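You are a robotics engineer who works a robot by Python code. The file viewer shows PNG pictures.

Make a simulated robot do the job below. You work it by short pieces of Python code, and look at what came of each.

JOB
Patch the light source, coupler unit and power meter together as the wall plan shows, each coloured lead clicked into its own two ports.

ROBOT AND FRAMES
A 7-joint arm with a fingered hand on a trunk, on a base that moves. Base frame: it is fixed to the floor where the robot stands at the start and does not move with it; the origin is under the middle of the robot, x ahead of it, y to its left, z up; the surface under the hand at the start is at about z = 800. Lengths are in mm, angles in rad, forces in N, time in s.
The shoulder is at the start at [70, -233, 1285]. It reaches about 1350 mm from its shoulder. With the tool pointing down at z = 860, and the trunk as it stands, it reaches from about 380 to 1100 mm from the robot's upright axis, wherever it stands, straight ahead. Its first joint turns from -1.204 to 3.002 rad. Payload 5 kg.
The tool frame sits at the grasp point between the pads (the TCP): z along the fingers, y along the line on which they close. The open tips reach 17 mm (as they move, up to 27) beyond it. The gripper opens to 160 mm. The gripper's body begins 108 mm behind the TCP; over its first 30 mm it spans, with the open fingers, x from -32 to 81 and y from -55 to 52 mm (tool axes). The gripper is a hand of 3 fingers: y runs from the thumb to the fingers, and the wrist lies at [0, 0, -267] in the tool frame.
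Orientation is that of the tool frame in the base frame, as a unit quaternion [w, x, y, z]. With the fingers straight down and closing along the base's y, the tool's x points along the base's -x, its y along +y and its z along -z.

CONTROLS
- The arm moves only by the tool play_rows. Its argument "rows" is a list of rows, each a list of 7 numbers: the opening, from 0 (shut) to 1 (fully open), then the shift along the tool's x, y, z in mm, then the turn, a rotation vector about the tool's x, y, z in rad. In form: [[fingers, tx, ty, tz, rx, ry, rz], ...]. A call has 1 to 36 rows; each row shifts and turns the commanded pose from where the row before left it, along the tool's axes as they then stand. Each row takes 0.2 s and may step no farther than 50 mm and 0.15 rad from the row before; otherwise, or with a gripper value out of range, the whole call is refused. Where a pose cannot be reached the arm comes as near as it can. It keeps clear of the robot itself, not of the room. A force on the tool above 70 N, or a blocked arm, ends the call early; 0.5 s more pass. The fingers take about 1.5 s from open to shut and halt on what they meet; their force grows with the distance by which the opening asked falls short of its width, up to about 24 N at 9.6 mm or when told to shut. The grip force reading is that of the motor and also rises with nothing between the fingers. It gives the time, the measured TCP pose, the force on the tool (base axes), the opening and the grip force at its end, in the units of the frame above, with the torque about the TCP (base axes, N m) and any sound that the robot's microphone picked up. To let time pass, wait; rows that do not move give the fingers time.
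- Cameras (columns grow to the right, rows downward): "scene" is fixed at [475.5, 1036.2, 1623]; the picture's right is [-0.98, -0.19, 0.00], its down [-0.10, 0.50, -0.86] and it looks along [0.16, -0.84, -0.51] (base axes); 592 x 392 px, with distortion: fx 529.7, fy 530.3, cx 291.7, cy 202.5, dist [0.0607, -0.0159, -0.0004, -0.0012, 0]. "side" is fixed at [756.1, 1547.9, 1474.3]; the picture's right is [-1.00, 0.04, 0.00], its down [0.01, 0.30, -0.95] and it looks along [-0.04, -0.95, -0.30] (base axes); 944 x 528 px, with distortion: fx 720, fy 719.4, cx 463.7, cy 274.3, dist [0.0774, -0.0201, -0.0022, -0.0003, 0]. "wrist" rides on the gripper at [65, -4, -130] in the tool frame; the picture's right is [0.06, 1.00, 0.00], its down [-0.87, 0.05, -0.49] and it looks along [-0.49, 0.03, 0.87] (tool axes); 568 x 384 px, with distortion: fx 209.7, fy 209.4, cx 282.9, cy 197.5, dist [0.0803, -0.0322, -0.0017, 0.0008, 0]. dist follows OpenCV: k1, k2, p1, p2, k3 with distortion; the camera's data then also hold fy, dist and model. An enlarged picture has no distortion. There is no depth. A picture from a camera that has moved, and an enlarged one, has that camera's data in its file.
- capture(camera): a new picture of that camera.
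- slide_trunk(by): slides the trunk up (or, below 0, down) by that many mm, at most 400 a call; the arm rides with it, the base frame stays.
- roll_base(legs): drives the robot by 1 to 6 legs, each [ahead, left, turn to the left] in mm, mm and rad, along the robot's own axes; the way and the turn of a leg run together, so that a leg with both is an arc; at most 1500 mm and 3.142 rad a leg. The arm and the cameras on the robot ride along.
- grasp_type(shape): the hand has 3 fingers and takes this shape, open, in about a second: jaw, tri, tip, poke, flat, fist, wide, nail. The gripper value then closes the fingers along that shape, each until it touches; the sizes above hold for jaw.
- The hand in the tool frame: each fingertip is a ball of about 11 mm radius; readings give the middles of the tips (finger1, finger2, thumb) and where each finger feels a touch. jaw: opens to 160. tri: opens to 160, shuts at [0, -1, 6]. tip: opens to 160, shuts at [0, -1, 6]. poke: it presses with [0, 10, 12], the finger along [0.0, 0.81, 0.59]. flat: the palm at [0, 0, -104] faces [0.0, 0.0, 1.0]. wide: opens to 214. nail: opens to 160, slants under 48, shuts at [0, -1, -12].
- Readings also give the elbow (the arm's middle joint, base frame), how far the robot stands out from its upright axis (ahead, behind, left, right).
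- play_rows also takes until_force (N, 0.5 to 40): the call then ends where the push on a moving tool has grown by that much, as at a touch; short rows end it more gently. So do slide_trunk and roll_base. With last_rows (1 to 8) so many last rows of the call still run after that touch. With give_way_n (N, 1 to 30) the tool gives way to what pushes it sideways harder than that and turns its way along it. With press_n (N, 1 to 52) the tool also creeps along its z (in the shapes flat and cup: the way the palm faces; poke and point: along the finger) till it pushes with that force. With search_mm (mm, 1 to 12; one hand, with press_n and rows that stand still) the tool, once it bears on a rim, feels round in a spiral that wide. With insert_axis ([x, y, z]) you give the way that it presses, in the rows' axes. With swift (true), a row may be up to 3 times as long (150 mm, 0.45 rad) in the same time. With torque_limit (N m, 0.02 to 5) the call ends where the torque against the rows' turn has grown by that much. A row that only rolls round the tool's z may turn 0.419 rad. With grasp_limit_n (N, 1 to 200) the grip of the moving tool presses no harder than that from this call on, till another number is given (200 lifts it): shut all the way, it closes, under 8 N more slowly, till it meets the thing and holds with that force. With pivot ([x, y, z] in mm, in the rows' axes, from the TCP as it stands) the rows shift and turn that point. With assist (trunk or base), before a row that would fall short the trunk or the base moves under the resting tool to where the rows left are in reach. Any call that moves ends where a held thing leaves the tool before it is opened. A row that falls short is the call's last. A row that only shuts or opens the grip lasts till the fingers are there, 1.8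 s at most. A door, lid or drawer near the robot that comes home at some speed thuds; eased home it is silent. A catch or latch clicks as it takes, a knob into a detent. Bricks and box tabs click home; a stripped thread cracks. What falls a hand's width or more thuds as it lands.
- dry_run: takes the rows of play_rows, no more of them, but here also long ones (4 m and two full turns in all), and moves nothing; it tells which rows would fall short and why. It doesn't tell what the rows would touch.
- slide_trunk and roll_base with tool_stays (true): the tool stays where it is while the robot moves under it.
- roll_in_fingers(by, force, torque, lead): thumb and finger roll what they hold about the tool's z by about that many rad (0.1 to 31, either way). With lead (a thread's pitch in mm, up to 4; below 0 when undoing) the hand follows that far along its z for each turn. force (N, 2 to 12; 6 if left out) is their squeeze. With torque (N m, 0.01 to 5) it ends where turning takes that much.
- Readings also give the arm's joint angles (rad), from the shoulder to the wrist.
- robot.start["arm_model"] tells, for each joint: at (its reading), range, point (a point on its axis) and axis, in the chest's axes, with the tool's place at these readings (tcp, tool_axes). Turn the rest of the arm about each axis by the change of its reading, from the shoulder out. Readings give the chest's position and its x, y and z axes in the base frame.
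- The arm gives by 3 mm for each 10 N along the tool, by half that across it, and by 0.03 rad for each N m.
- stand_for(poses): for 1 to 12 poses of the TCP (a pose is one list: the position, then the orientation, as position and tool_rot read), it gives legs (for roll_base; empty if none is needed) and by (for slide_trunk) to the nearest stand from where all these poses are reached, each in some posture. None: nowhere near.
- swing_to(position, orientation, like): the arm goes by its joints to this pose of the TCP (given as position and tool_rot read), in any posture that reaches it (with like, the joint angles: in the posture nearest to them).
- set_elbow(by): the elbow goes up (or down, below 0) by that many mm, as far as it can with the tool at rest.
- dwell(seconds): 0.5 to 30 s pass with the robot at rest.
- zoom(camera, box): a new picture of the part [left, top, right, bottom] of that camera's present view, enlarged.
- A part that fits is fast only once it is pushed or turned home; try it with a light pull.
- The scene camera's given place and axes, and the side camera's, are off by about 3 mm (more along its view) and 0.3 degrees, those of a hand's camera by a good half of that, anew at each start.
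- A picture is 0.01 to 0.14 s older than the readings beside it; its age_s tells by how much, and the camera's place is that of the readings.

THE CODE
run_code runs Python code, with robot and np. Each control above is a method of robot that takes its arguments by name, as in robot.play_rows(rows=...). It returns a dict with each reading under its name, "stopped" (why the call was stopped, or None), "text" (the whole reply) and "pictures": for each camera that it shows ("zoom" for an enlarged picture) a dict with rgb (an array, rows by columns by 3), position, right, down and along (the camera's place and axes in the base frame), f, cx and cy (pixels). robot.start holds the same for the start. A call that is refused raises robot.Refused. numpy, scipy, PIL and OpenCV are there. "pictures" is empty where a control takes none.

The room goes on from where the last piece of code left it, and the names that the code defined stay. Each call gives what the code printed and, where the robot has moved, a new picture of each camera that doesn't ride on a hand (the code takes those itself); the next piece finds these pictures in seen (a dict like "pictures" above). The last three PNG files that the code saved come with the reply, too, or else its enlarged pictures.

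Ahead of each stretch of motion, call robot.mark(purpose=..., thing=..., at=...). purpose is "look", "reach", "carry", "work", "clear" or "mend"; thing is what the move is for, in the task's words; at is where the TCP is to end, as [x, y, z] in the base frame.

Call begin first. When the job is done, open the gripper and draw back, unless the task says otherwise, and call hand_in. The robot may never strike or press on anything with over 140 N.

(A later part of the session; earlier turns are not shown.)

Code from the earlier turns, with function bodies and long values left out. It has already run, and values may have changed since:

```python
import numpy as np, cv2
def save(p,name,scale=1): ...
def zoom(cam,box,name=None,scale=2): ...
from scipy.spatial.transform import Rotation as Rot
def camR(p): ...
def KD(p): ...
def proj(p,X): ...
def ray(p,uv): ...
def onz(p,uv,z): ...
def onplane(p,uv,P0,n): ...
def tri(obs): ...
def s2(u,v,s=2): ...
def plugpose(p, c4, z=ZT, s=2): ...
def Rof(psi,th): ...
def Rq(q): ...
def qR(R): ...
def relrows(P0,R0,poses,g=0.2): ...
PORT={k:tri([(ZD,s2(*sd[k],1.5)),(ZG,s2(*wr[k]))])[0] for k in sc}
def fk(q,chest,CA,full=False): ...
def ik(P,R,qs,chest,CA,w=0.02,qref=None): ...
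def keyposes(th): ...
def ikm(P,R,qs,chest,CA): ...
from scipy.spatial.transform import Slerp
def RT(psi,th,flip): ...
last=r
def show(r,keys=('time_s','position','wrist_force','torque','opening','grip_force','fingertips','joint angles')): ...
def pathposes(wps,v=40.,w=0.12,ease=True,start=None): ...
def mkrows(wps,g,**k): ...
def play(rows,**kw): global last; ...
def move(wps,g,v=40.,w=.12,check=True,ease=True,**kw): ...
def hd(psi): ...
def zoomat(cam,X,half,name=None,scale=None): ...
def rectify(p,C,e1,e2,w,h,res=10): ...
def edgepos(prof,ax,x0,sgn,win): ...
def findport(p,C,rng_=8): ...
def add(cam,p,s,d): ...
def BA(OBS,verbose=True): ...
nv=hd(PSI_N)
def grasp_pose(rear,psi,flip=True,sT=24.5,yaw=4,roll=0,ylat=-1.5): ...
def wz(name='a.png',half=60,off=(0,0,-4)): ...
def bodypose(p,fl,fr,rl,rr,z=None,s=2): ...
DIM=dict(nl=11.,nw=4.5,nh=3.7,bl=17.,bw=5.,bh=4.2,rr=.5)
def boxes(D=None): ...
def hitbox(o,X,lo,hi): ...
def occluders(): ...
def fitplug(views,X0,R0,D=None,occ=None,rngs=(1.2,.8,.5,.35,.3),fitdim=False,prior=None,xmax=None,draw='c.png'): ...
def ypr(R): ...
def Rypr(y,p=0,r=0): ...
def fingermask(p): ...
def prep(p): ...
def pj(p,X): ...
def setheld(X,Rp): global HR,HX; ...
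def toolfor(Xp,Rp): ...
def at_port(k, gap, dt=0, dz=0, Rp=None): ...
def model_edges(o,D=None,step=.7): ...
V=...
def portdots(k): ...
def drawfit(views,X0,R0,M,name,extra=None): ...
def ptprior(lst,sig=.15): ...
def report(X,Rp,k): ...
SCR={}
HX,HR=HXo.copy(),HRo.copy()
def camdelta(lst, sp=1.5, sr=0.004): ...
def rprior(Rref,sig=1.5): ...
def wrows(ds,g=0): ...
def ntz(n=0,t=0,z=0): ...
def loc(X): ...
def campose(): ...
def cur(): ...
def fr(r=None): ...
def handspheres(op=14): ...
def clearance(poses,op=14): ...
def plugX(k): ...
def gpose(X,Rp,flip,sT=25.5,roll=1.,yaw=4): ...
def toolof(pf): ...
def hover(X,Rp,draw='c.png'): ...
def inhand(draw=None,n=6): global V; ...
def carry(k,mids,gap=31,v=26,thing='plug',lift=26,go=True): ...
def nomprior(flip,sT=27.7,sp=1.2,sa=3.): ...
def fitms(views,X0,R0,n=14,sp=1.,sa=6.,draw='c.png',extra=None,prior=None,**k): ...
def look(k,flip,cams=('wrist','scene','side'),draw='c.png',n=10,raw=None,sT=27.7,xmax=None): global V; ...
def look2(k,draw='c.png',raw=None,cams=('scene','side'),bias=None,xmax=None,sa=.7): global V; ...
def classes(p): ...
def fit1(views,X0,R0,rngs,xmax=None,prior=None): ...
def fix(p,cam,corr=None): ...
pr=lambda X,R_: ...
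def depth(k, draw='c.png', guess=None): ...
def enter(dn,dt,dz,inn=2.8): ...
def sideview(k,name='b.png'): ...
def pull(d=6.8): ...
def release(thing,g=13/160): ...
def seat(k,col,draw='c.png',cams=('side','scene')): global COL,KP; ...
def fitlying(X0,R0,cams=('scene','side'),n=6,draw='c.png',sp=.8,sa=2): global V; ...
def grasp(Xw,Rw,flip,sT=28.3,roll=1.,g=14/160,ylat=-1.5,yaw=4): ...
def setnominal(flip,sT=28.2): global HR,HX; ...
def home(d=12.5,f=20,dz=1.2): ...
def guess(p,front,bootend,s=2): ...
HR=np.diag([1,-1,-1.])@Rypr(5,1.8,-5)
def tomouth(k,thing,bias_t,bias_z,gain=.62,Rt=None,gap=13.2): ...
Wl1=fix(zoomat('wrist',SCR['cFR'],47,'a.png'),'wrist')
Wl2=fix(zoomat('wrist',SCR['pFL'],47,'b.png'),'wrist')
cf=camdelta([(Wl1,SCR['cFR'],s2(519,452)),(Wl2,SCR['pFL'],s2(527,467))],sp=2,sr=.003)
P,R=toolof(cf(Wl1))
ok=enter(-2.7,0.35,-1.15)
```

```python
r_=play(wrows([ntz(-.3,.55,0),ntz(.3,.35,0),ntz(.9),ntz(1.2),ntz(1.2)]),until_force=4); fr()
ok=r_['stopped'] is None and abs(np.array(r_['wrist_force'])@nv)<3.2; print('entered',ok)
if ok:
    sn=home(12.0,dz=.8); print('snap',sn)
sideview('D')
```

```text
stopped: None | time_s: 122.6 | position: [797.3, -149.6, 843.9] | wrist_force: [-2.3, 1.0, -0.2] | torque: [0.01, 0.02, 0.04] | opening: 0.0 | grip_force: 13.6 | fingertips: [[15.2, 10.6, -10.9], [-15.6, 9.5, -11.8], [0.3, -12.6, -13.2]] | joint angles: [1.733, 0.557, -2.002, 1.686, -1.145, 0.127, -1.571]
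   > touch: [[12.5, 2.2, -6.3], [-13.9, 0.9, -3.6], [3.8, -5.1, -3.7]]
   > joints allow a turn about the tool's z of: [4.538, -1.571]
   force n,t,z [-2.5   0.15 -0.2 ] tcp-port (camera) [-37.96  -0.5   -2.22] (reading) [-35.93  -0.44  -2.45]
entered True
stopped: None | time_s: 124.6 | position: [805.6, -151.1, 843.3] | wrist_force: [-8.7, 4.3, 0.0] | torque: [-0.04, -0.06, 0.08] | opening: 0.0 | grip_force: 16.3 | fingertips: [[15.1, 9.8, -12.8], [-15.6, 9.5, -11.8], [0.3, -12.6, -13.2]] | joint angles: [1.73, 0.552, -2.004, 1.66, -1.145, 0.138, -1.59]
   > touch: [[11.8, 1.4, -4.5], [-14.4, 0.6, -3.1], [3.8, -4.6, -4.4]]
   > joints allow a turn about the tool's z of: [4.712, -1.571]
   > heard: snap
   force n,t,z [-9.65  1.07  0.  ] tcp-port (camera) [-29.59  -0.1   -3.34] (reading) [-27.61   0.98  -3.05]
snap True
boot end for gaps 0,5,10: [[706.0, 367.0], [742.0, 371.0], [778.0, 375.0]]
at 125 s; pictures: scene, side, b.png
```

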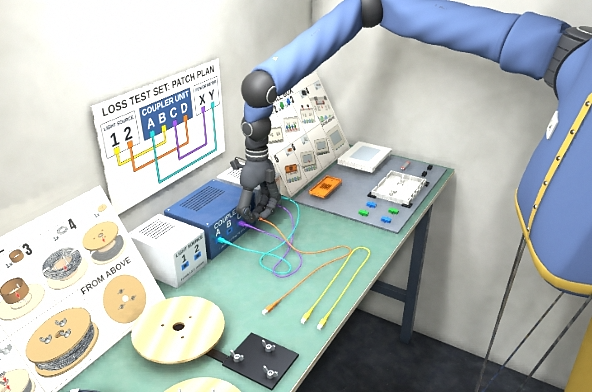

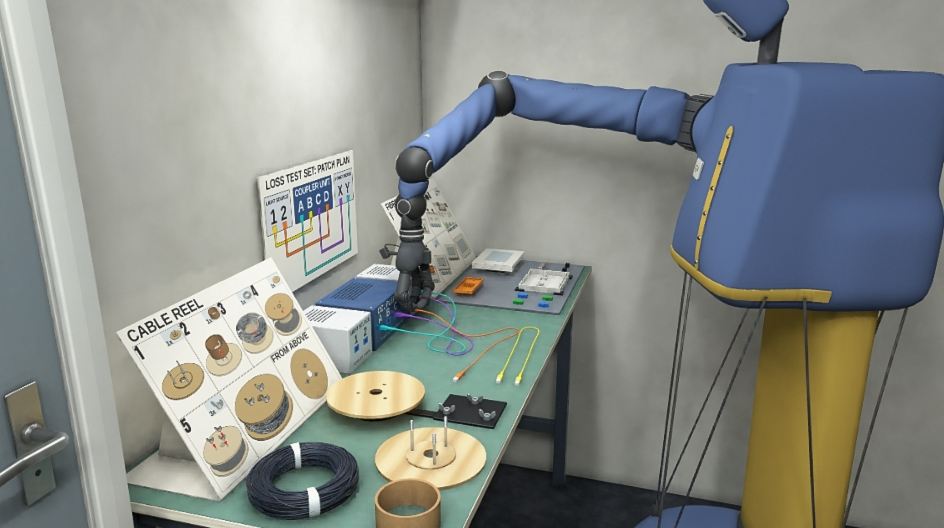

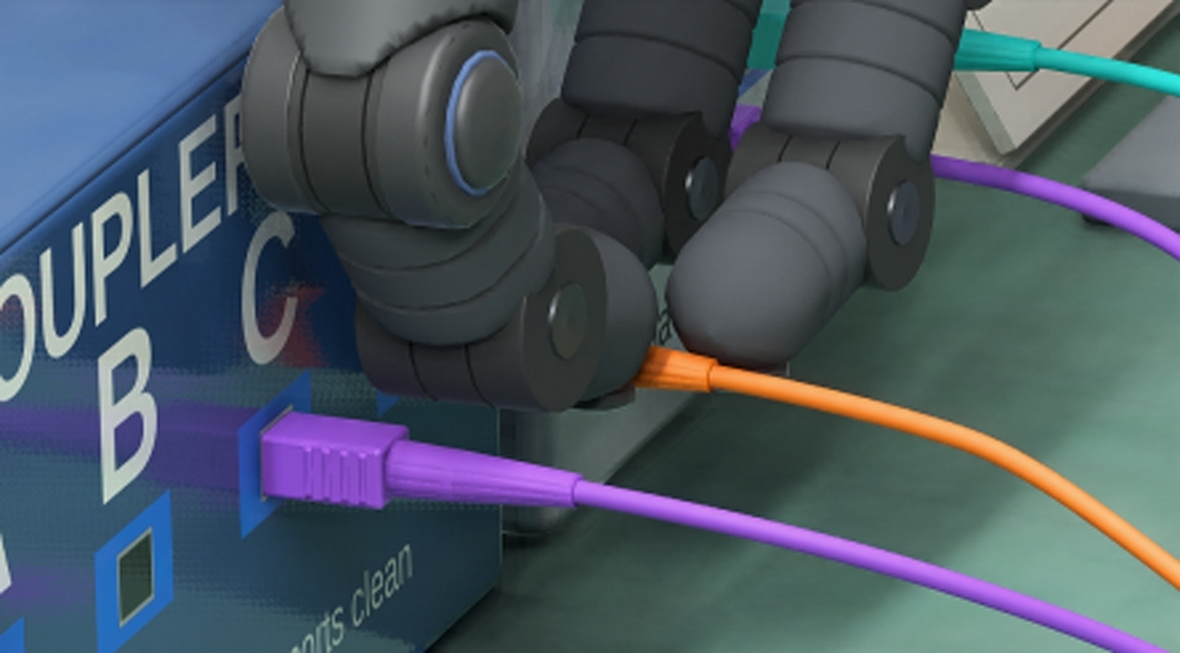

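```python
r_=play(wrows([ntz(1.0),ntz(1.0),ntz(.6)]),until_force=10); fr(); sideview('D')
```

```text
stopped: None | time_s: 125.5 | position: [807.0, -151.8, 844.0] | wrist_force: [-11.7, 5.4, 0.0] | torque: [0.02, 0.0, 0.06] | opening: 0.0 | grip_force: 16.8 | fingertips: [[15.1, 9.8, -12.8], [-15.6, 9.5, -11.8], [0.3, -12.6, -13.2]] | joint angles: [1.73, 0.552, -2.004, 1.655, -1.145, 0.141, -1.595]
   > touch: [[11.2, 1.5, -5.8], [-14.2, 1.2, -3.8], [3.5, -4.1, -3.1]]
   > joints allow a turn about the tool's z of: [4.712, -1.571]
   force n,t,z [-12.84   1.08   0.  ] tcp-port (camera) [-26.4    1.2   -2.09] (reading) [-26.06   0.8   -2.35]
boot end for gaps 0,5,10: [[706.0, 367.0], [742.0, 371.0], [778.0, 375.0]]
at 125 s; pictures: scene, side, b.png
```

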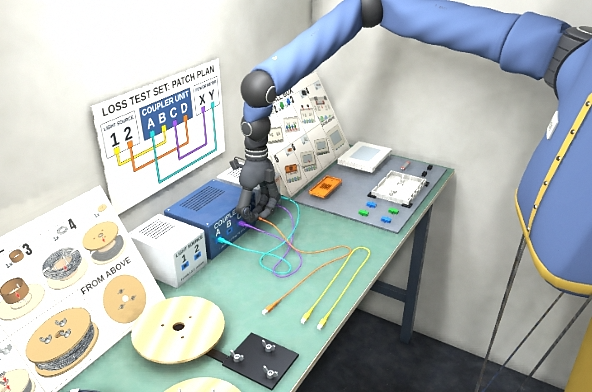

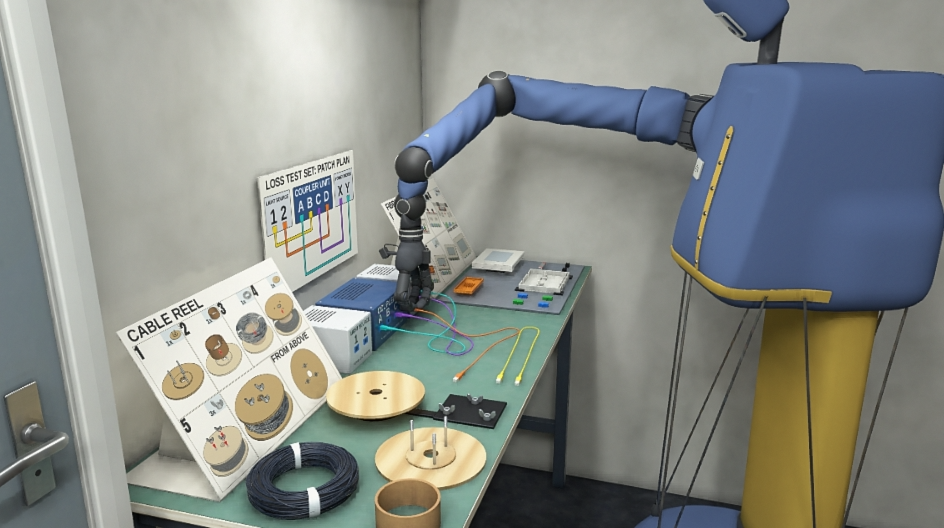

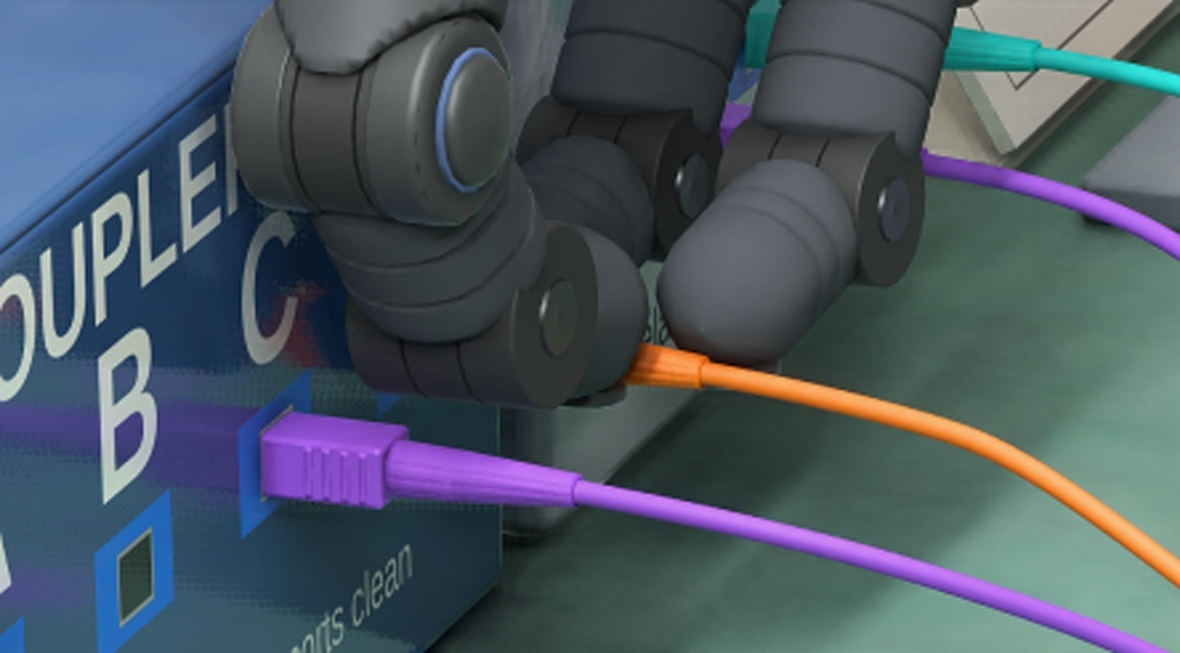

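```python
F=-np.array(last['wrist_force'])@nv; f=pull(.36*(F+6.5)); print('pull force',f)
sideview('D','a.png')
if f>3:
    release('orange lead plug'); seat('D','orange')
```

```text
stopped: None | time_s: 126.7 | position: [806.7, -152.0, 844.2] | wrist_force: [2.4, 0.3, -1.1] | torque: [0.02, 0.09, 0.07] | opening: 0.0 | grip_force: 16.9 | fingertips: [[15.1, 9.8, -12.8], [-15.6, 9.5, -11.8], [0.3, -12.6, -13.2]] | joint angles: [1.73, 0.555, -2.002, 1.662, -1.147, 0.138, -1.592]
   > mean force: [2.97, 0.71, -1.17]
   > touch: [[11.7, 1.6, -5.5], [-13.9, 1.2, -4.2], [6.0, -4.5, -3.7]]
   > joints allow a turn about the tool's z of: [4.712, -1.571]
   force n,t,z [ 2.15  1.1  -1.1 ] tcp-port (camera) [-26.65   0.89  -1.91] (reading) [-26.27   0.51  -2.15]
pull force 2.1534255912494435
boot end for gaps 0,5,10: [[706.0, 367.0], [742.0, 371.0], [778.0, 375.0]]
at 127 s; pictures: scene, side, a.png
```

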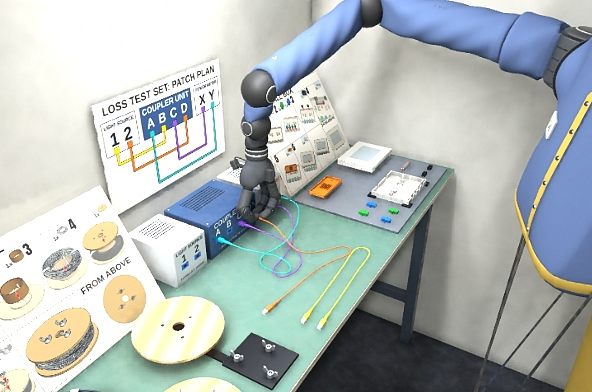

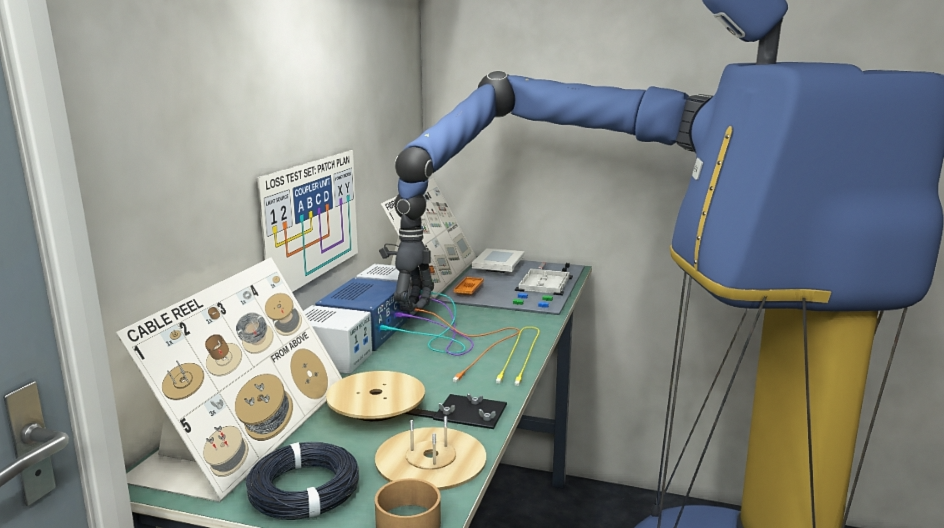

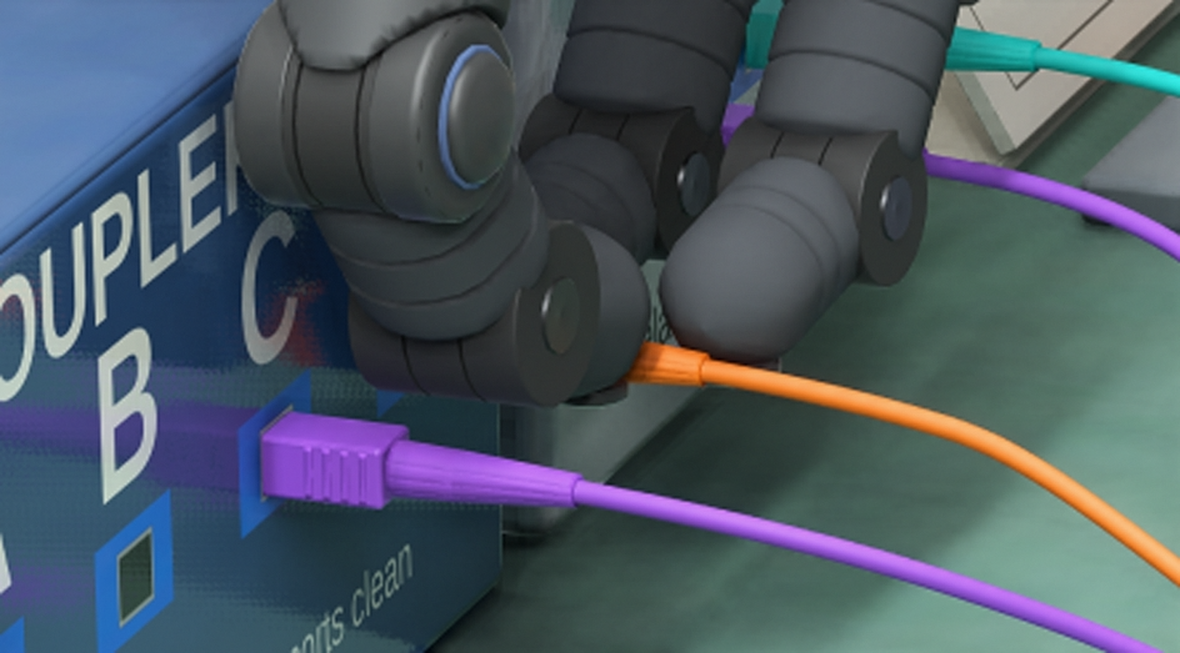

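```python
play(wrows([ntz(-1.0),ntz(0),ntz(0)])); fr(); f=np.array(last['wrist_force'])@nv
if f>3:
    release('orange lead plug'); seat('D','orange')
```

```text
stopped: None | time_s: 127.4 | position: [805.4, -151.8, 843.2] | wrist_force: [6.2, -0.3, -2.1] | torque: [0.06, 0.06, 0.05] | opening: 0.0 | grip_force: 16.8 | fingertips: [[15.1, 9.8, -12.8], [-15.6, 9.5, -11.8], [0.3, -12.6, -13.2]] | joint angles: [1.731, 0.555, -2.0, 1.665, -1.147, 0.136, -1.59]
   > mean force: [6.78, 0.1, -0.73]
   > touch: [[12.5, 2.1, -4.9], [-13.6, 1.5, -4.1], [4.2, -5.0, -4.0]]
   > joints allow a turn about the tool's z of: [4.712, -1.571]
   force n,t,z [ 5.93  1.83 -2.1 ] tcp-port (camera) [-26.76   0.45  -2.47] (reading) [-27.56   0.26  -3.15]
stopped: None | time_s: 131.1 | position: [786.0, -147.6, 889.5] | wrist_force: [0.6, -0.6, 0.6] | torque: [-0.01, -0.01, 0.02] | opening: 11.8 | grip_force: 0.0 | fingertips: [[14.9, 17.5, -11.4], [-14.5, 16.7, -11.0], [0.0, -19.6, -13.0]] | joint angles: [1.778, 0.578, -1.969, 1.737, -1.194, 0.152, -1.543]
   > joints allow a turn about the tool's z of: [4.538, -1.571]
   force n,t,z [ 0.77 -0.36  0.6 ] tcp-port (camera) [-47.45  -0.98  42.73] (reading) [-47.23  -2.42  43.15]
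   138 [ 831.47 -161.73  846.23] [-19.18   0.9   -3.37] [137, 134]
   138 [ 831.46 -161.7   846.26] [-19.15   0.92  -3.42] [133, 134]
   137 [ 831.47 -161.76  846.23] [-19.27   0.86  -3.42] [133, 135]
D body front n,t,z [ 0.34 -0.18 -0.11] angles [ 0.78  0.9  -3.37]
at 131 s; pictures: scene, side, c.png
```

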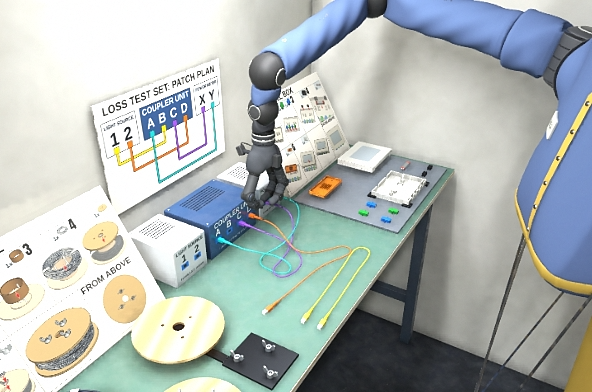

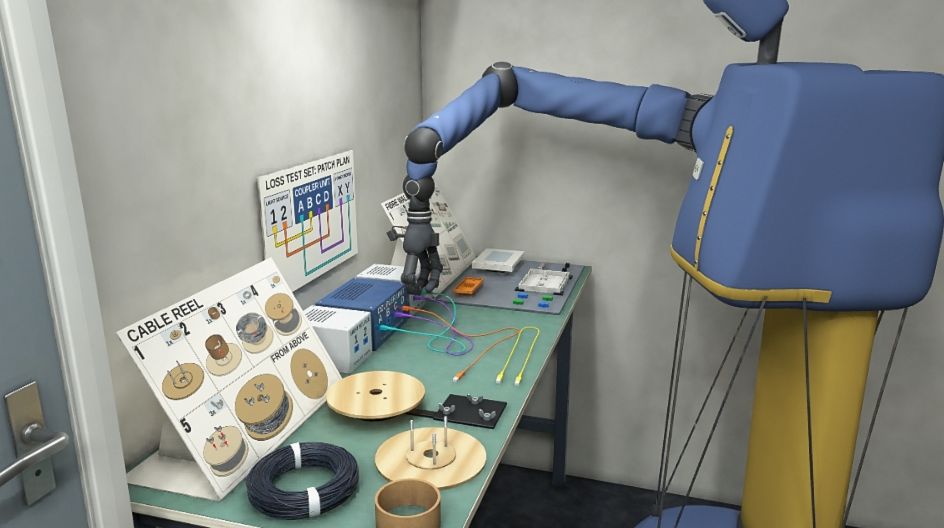

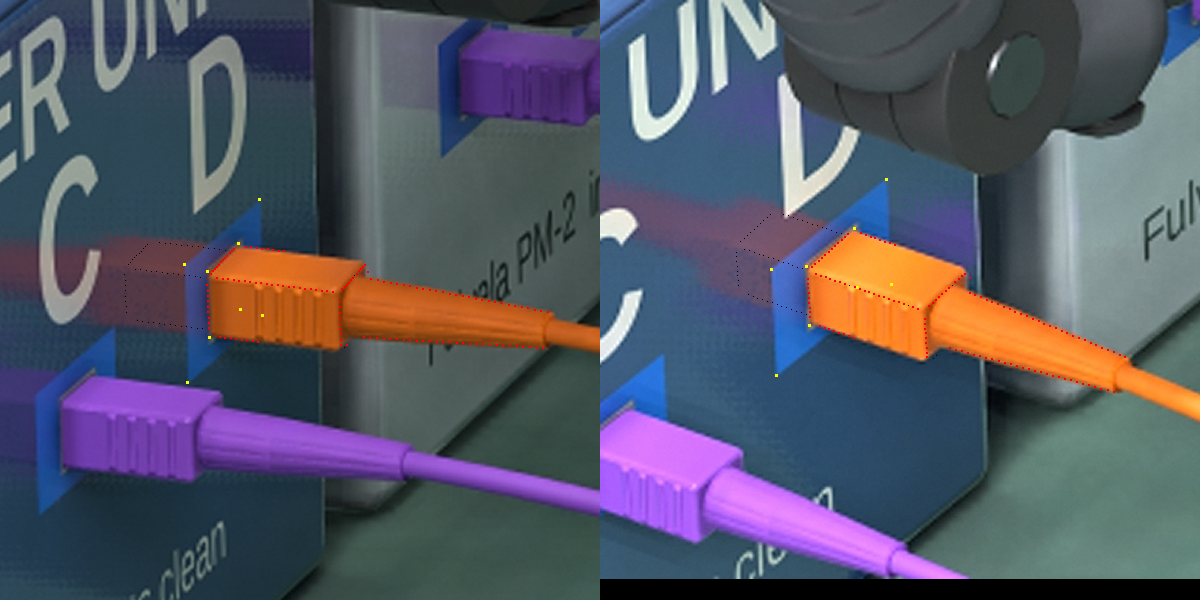

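```python
COL='orange'; KP='2'
X0,R0=plugX('O2'); print(X0,ypr(R0))
zoomat('scene',np.array([700,40,800.]),110,'a.png')
X,R=fitlying(X0,R0); print(X,ypr(R))
```

```text
[706.71 159.05 802.8 ] [63.88 -0.    0.  ]
   203 [706.96 159.17 802.91] [62.85 -0.68 -2.62] [182, 191]
   201 [706.97 159.18 802.91] [62.87 -0.63 -2.55] [181, 187]
   200 [706.97 159.17 802.91] [62.86 -0.65 -2.38] [183, 189]
[706.96 159.17 802.91] [62.85 -0.68 -2.62]
at 131 s; pictures: a.png, c.png
```

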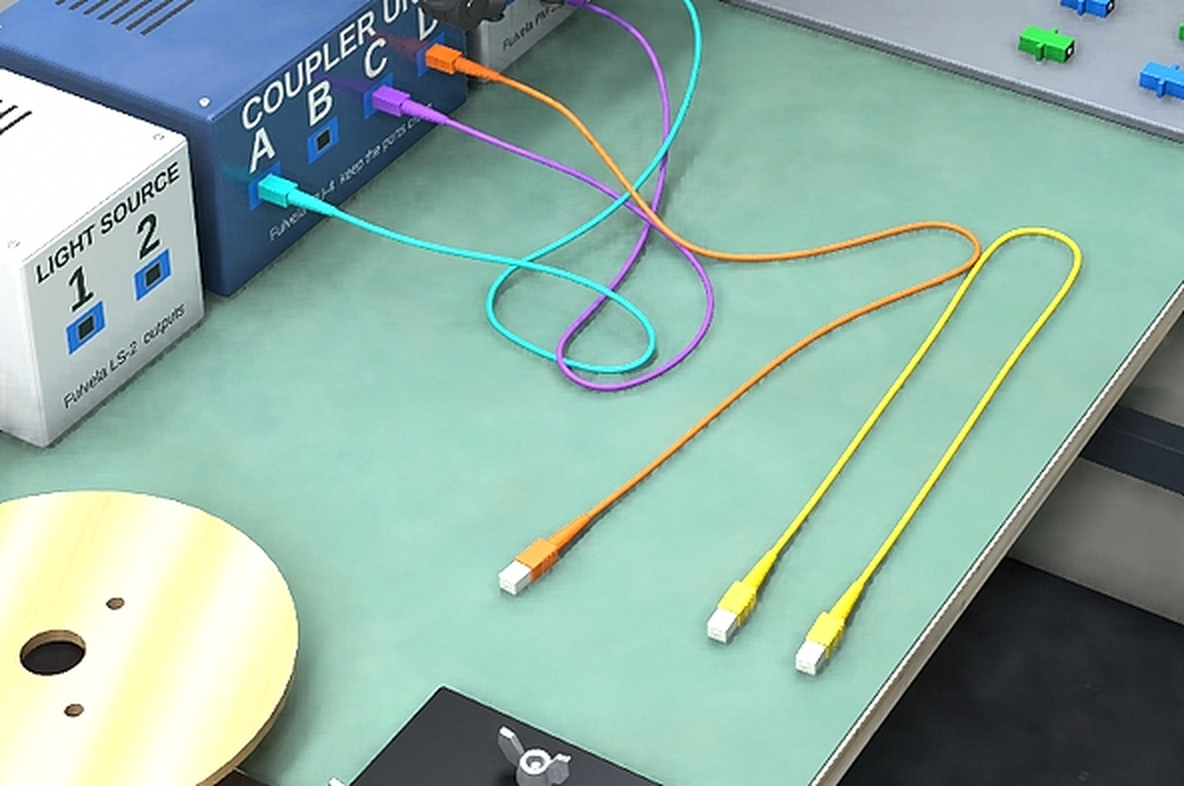

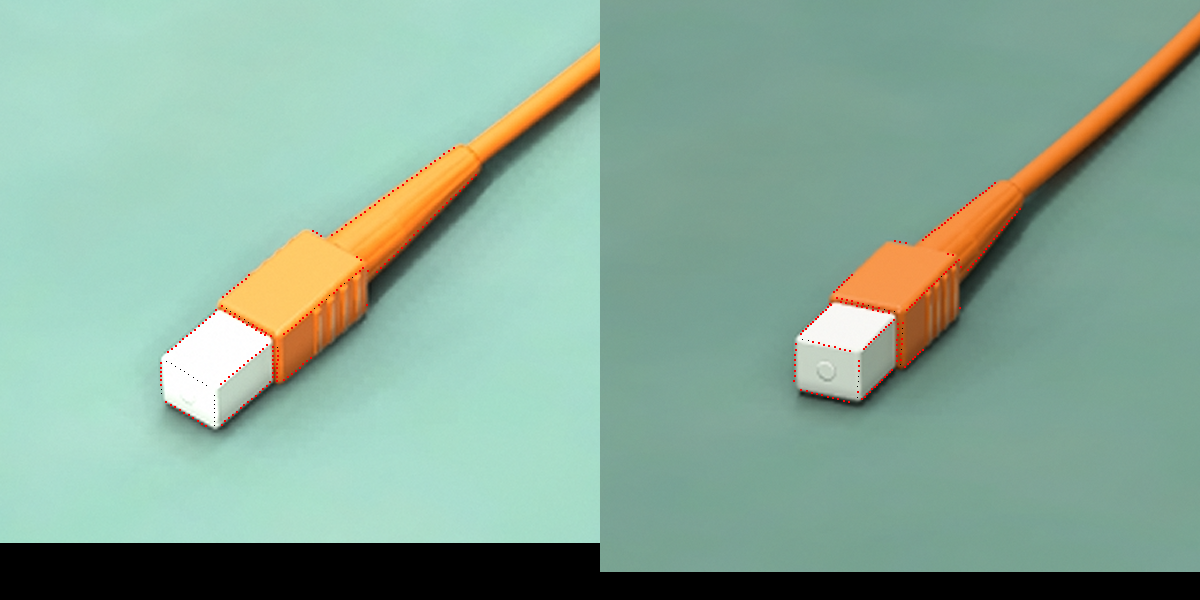

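```python
Pg,Rg=gpose(X,R,True,sT=28.3,roll=0); Pg[2]=800
P,Rc=cur(); sl=Slerp([0,1],Rot.from_matrix([Rc,Rg]))
wps=[(np.array([755,-70,905.]),sl(.3).as_matrix()),(np.array([708,85,885.]),sl(.85).as_matrix()),(Pg+[0,0,38],Rg),(Pg+[0,0,13],Rg)]
print(clearance(pathposes(wps),14))
robot.mark(purpose='reach',thing='second orange lead plug',at=list(map(float,Pg)))
move(wps,14/160)
Xw,Rw=hover(X,R); print(Xw-X,ypr(Rw))
```

```text
[ 28.  37.  48.  58.  67.  76.  84.  92.  99. 108. 117. 129. 144. 148. 148.]
stopped: None | time_s: 134.6 | position: [697.0, 134.6, 812.1] | wrist_force: [0.2, -0.6, -0.1] | torque: [0.01, 0.01, 0.01] | opening: 11.8 | grip_force: 0.0 | fingertips: [[14.9, 17.5, -11.4], [-14.5, 16.7, -11.0], [0.0, -19.6, -13.0]] | joint angles: [1.758, 0.066, -2.072, 1.682, -1.073, 0.129, -2.566]
   > joints allow a turn about the tool's z of: [5.585, -0.698]
   err [-0.55  0.62 -1.16] [-0.35  0.16  0.13] rows 15
   132 [706.08 160.6  802.78] [63.48 -2.17  0.26] [176]
   132 [706.08 160.6  802.8 ] [63.48 -2.16  0.35] [175]
   123 [705.61 159.67 803.47] [63.51 -2.21  0.53] [158]
[-0.88  1.42 -0.13] [63.48 -2.17  0.26]
at 135 s; pictures: scene, side, c.png
```

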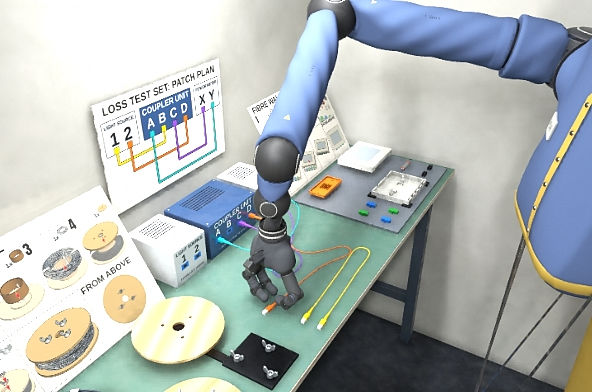

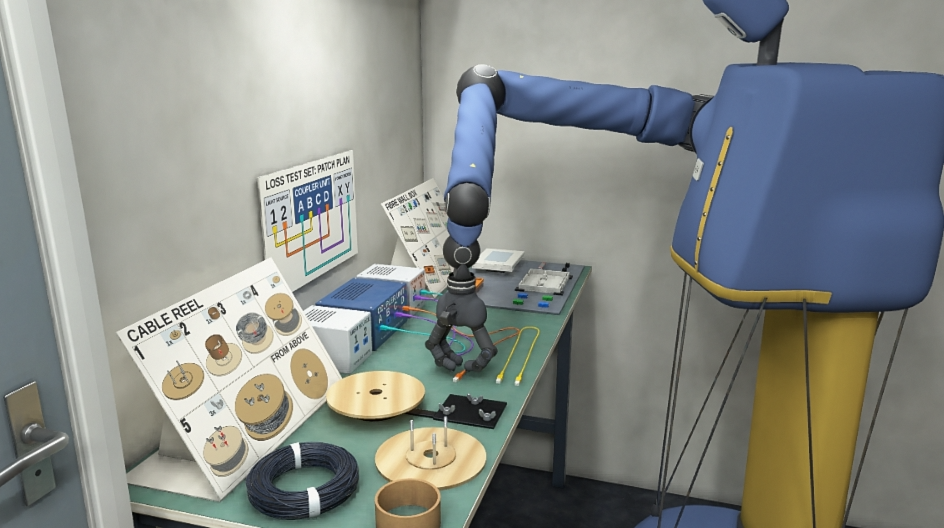

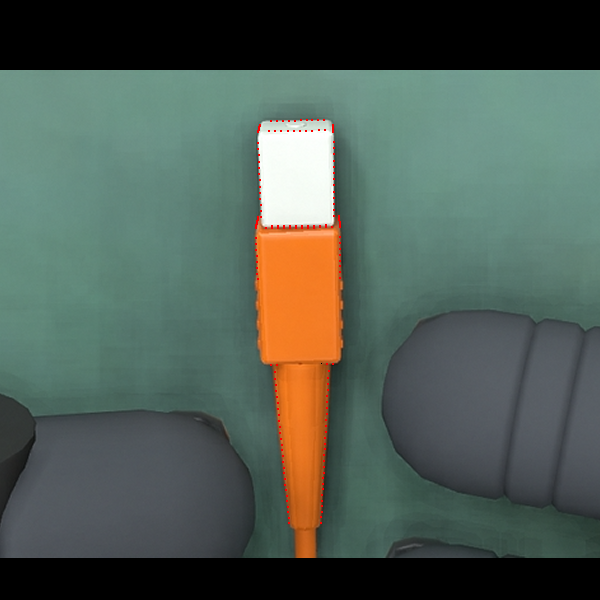

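```python
Xw=np.array([705.7,159.85,803.4]); Rw=Rypr(63.5,0,0)
grasp(Xw,Rw,True,roll=0)
look(None,True,cams=('wrist',),sT=28.3)
```

```text
stopped: None | time_s: 135.4 | position: [696.8, 133.9, 801.9] | wrist_force: [0.0, -0.8, 0.3] | torque: [0.04, -0.01, 0.01] | opening: 11.8 | grip_force: 0.0 | fingertips: [[14.9, 17.5, -11.4], [-14.5, 16.7, -11.0], [0.0, -19.6, -13.0]] | joint angles: [1.745, 0.072, -2.077, 1.684, -1.056, 0.11, -2.578]
   > joints allow a turn about the tool's z of: [5.585, -0.698]
   err [0.84 0.77 1.26] [ 0.37 -0.14 -0.07] rows 3
stopped: None | time_s: 136.4 | position: [696.0, 134.8, 799.1] | wrist_force: [0.3, 0.6, 0.8] | torque: [-0.05, -0.02, -0.01] | opening: 11.8 | grip_force: 0.0 | fingertips: [[14.9, 17.5, -11.4], [-14.5, 16.7, -11.0], [0.0, -19.6, -13.0]] | joint angles: [1.742, 0.07, -2.079, 1.682, -1.054, 0.106, -2.578]
   > mean force: [0.43, 0.01, -0.06]
   > joints allow a turn about the tool's z of: [5.585, -0.698]
stopped: None | time_s: 137.3 | position: [696.8, 133.0, 798.1] | wrist_force: [-1.0, 0.7, 1.4] | torque: [0.04, 0.01, 0.0] | opening: 13.5 | grip_force: 0.1 | fingertips: [[15.2, 17.1, -12.4], [-14.5, 16.7, -11.0], [0.0, -19.6, -13.0]] | joint angles: [1.74, 0.07, -2.08, 1.679, -1.052, 0.106, -2.58]
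   > mean force: [-0.29, -0.42, 1.03]
   > touch: [[14.9, 16.9, -0.9], [-14.6, 16.9, -2.0], [0.0, -19.9, -2.1]]
   > joints allow a turn about the tool's z of: [5.585, -0.698]
   plug in tool before shutting [26.33 -4.63 -4.57]
stopped: None | time_s: 138.2 | position: [696.9, 132.5, 798.3] | wrist_force: [0.6, -1.1, 2.7] | torque: [0.0, -0.02, -0.01] | opening: 1.3 | grip_force: 3.9 | fingertips: [[15.4, 9.0, -12.0], [-14.4, 10.2, -11.9], [-0.4, -12.5, -12.9]] | joint angles: [1.74, 0.07, -2.08, 1.681, -1.052, 0.106, -2.58]
   > mean force: [-0.09, -0.41, 3.52]
   > touch: [[13.8, 4.0, -7.3], [-14.1, 7.7, -3.5], [2.3, -7.3, -4.5]]
   > joints allow a turn about the tool's z of: [5.585, -0.698]
   48 [706.43 162.07 803.82] [68.26  1.29 -7.37] [99]
   43 [706.71 161.91 803.61] [67.66  0.97 -9.14] [94]
   35 [707.46 161.52 803.18] [66.08  1.45 -0.63] [76]
in hand [28.9  -5.61 -5.43] [ 8.87  0.82 -7.21]
at 138 s; pictures: scene, side, c.png
```

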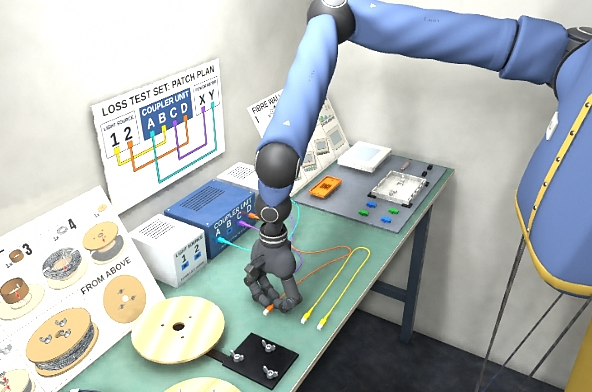

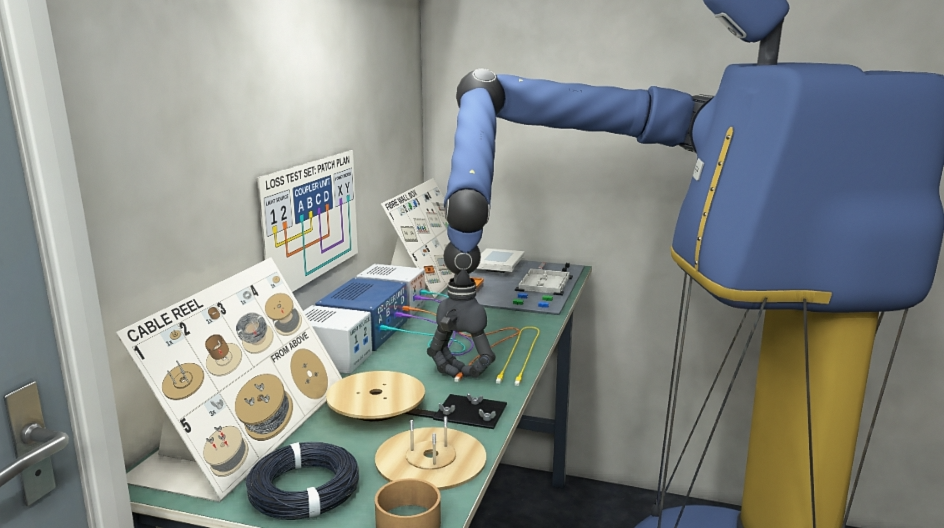

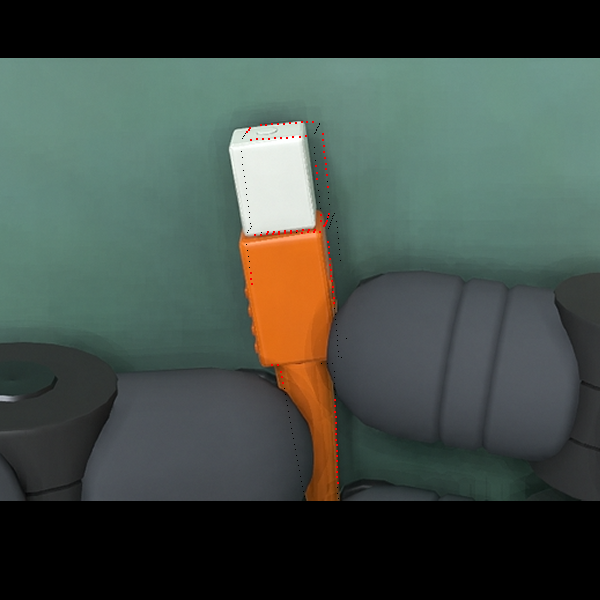

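```python
setnominal(True); HR=np.diag([1,-1,-1.])@Rypr(6.5,1.8,-5)
carry('2',[((735,122,848),.35),((800,88,848),.88)],gap=31,thing='second orange lead plug')
X,Rp=look('2',True,sT=28.2)
```

```text
clearance [153. 153. 153. 151. 145. 135. 126. 118. 112. 108. 104.  95.  85.  75.  67.  57.  46.  35.]
stopped: None | time_s: 142.3 | position: [850.5, 64.4, 843.9] | wrist_force: [-0.3, -0.4, 0.2] | torque: [0.0, 0.02, -0.03] | opening: 0.1 | grip_force: 14.4 | fingertips: [[15.4, 9.0, -12.0], [-15.4, 8.7, -11.8], [0.2, -12.0, -12.4]] | joint angles: [1.649, 0.213, -1.892, 1.384, -1.201, 0.161, -1.487]
   > touch: [[13.6, 1.4, -5.1], [-12.2, 1.8, -4.2], [4.1, -3.8, -5.0]]
   > joints allow a turn about the tool's z of: [4.538, -1.92]
   force n,t,z [-0.15 -0.48  0.2 ] tcp-port (camera) [-59.2   -3.68  -3.89] (reading) [-59.01  -2.34  -2.46]
   98 [878.45  54.76 845.96] [-18.65  -0.63   5.5 ] [143, 24, 30]
   98 [878.44  54.76 845.94] [-18.67  -0.66   5.7 ] [142, 24, 27]
   95 [878.62  55.22 845.31] [-19.69   5.02  -2.56] [138, 10, 27]
in hand [29.17 -5.55 -4.38] [7.95 1.31 0.61]
tip-port n,t,z [-18.6   -1.61  -0.52] angles [ 1.31 -0.63  5.5 ]
at 142 s; pictures: scene, side, c.png
```

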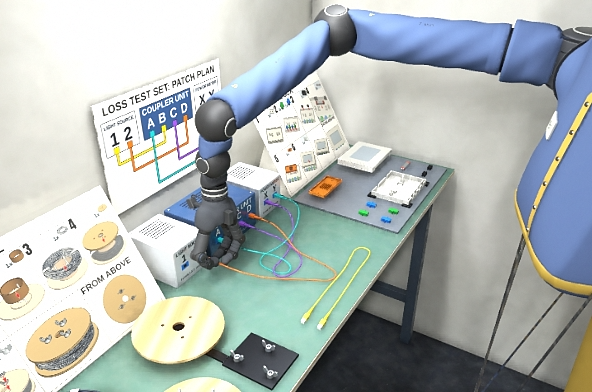

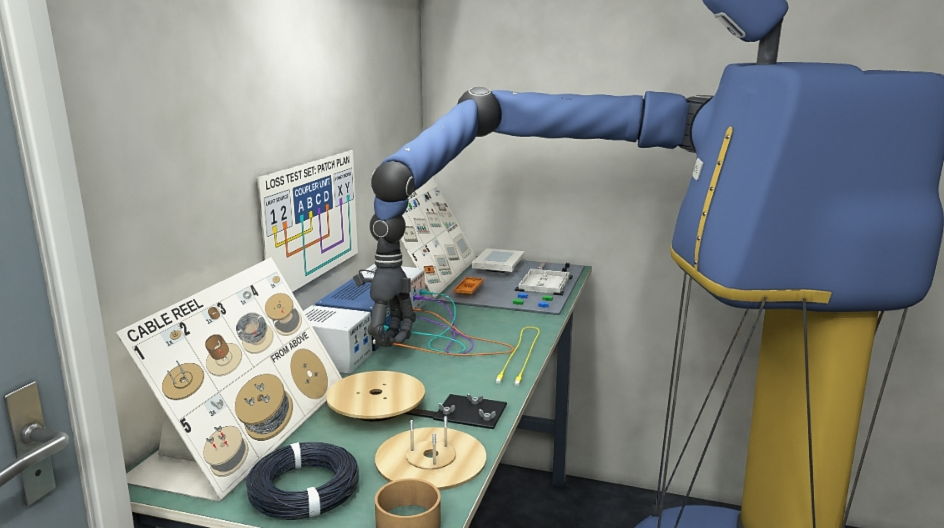

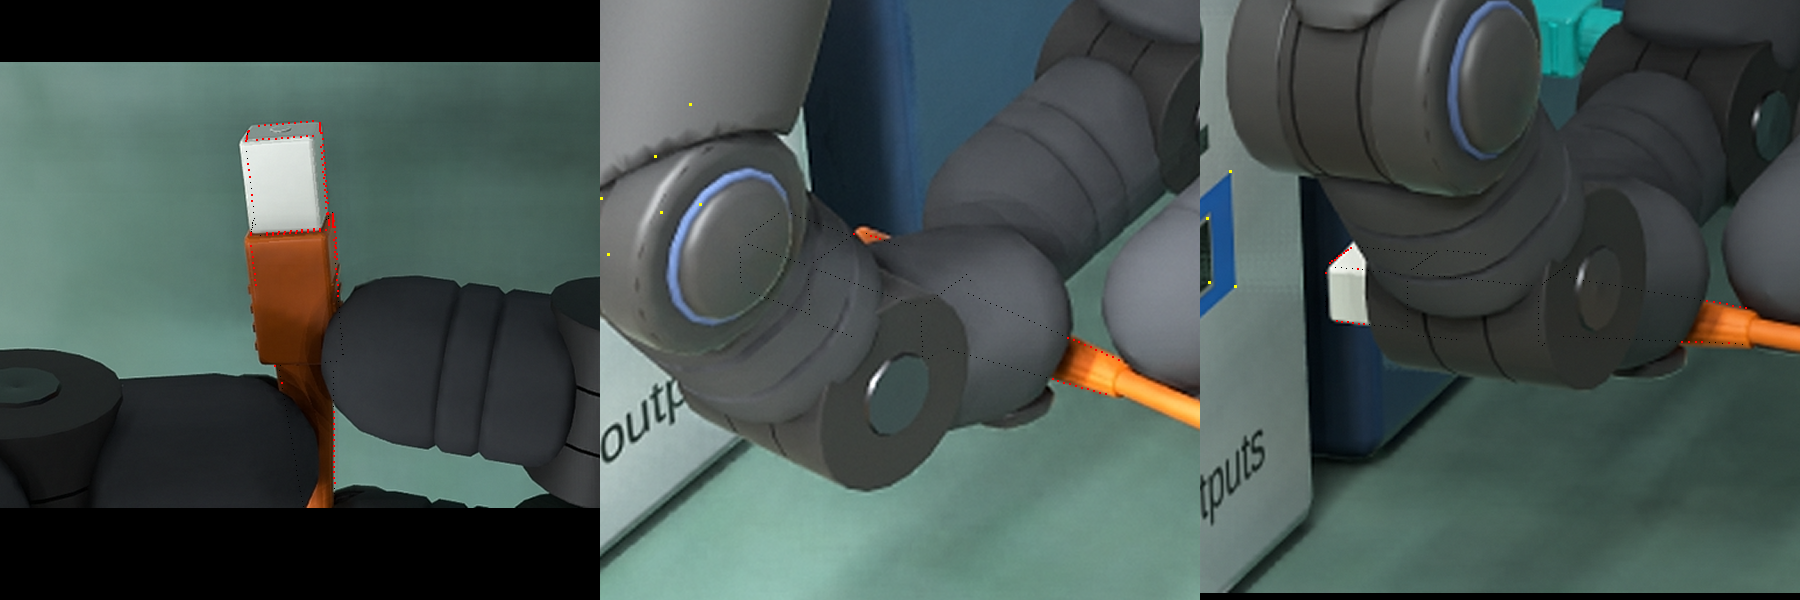

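```python
P,Rc=cur(); Xh=P+Rc@HX
Wz=fix(zoomat('wrist',Xh-nv*2,36,'a.png'),'wrist')
Sz=fix(zoomat('side',Xh+nv*5,12,'b.png'),'side')
print(Wz['rgb'].shape,Sz['rgb'].shape,DIM)
```

```text
(383, 568, 3) (523, 944, 3) {'nl': 10.85, 'nw': 4.3, 'nh': 3.5, 'bl': 17.1, 'bw': 4.97, 'bh': 3.97, 'rr': 0.5}
at 142 s; pictures: a.png, b.png
```

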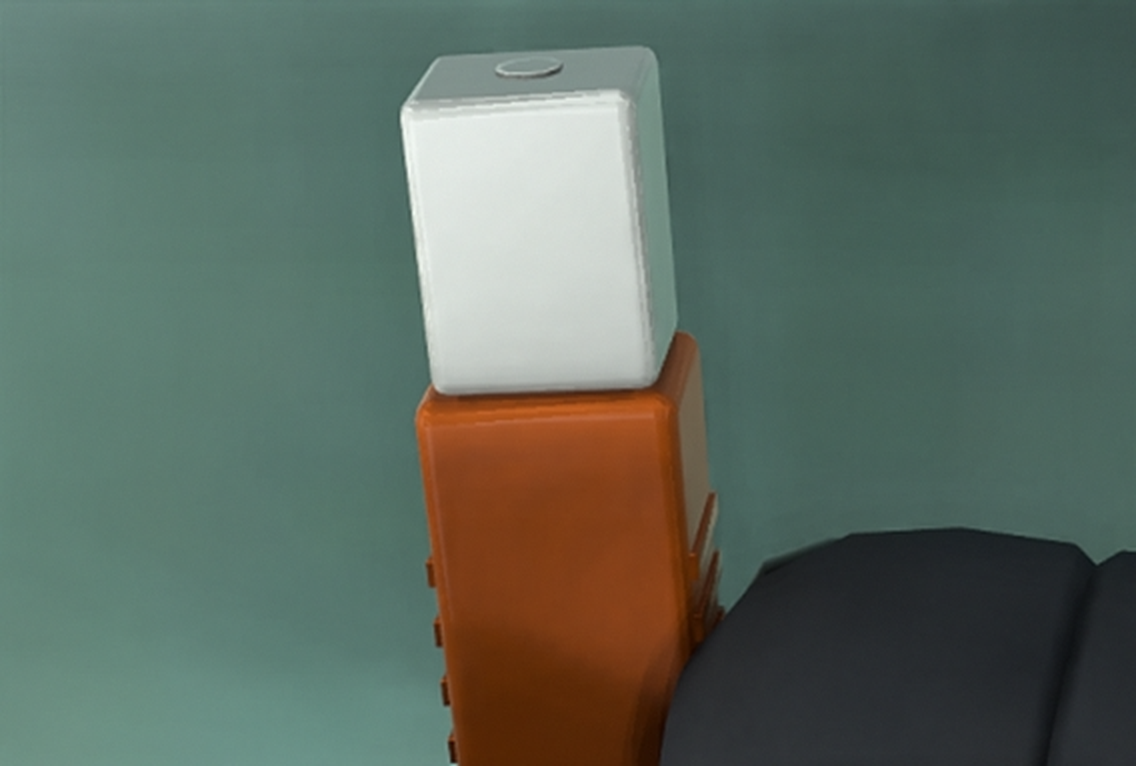

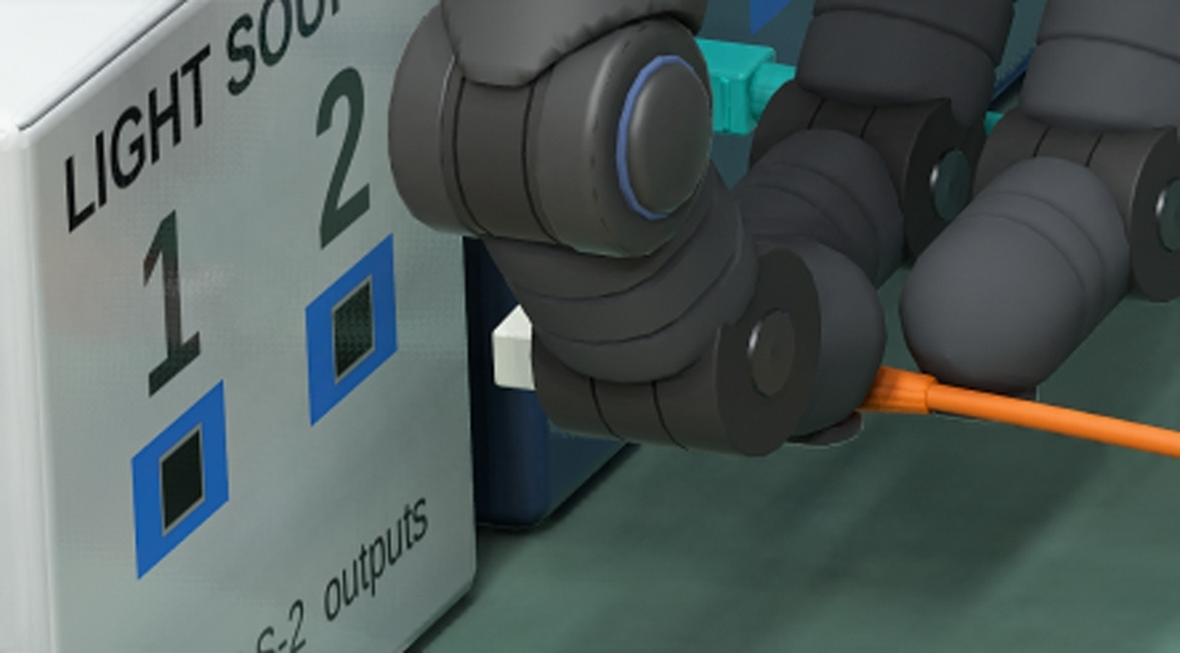

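```python
from scipy.optimize import least_squares
nl,nw,nh,bl,bw,bh=[DIM[k] for k in ('nl','nw','nh','bl','bw','bh')]
def ptfit(view,pts,X0,R0,extra=()):
    M=np.array([p for p,_ in pts],float); U=np.array([s2(*u) for _,u in pts])
    def f(x):
        R_=R0@Rot.from_rotvec(x[3:]).as_matrix(); X_=X0+x[:3]
        r=[(proj(view,X_+M@R_.T)-U).ravel()]
        return np.concatenate(r+[x[:3]/3.])
    s=least_squares(f,np.zeros(6)); print('res',np.round(s.fun[:-3],1)); return X0+s.x[:3],R0@Rot.from_rotvec(s.x[3:]).as_matrix()
e=.15
pts=[((nl-e,nw-e,nh-e),(403,107)),((nl-e,-nw+e,nh-e),(626,92)),((nl-e,nw-e,-nh+e),(437,56)),((nl-e,-nw+e,-nh+e),(654,46)),
     ((-e,bw-e,bh-e),(417,413)),((-e,-bw+e,bh-e),(667,403)),((-e,-bw+e,-bh+e),(695,333)),((.2,nw-e,nh-e),(436,392)),((.2,-nw+e,nh-e),(649,386))]
X1,R1=ptfit(Wz,pts,P+Rc@HX,Rc@HR); report(X1,R1,'2'); print(Rc.T@(X1-P), ypr(np.diag([1,-1,-1.])@Rc.T@R1))
pr=lambda X,R_: np.r_[(X-X1)/1.5,np.degrees(Rot.from_matrix(R1.T@R_).as_rotvec())/2.5]
X2,R2=fitms(V,X1,R1,n=8,sp=.5,sa=1.,extra=portdots('2'),prior=pr); report(X2,R2,'2'); print(Rc.T@(X2-P), ypr(np.diag([1,-1,-1.])@Rc.T@R2))
```

```text
res [-2.4  0.   1.3  2.2 -0.8  1.6  0.8  1.3 -1.8 -3.1  1.5 -2.   1.2 -0.6 -1.8  0.4  2.  -0. ]
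tip-port n,t,z [-18.37  -1.43   0.99] angles [ 1.51  0.08 -3.18]
[29.31 -5.83 -5.75] [ 8.21  2.   -8.08]
   134 [878.55  55.1  845.95] [-18.08  -0.65  -1.86] [159, 22, 28]
   134 [878.55  55.1  845.95] [-18.08  -0.65  -1.89] [160, 22, 28]
   133 [878.55  55.1  845.95] [-18.09  -0.66  -1.89] [159, 23, 27]
tip-port n,t,z [-18.62  -1.15  -0.53] angles [ 1.88 -0.65 -1.86]
[29.1  -5.9  -4.34] [ 8.51  1.25 -6.77]
at 142 s; pictures: c.png
```

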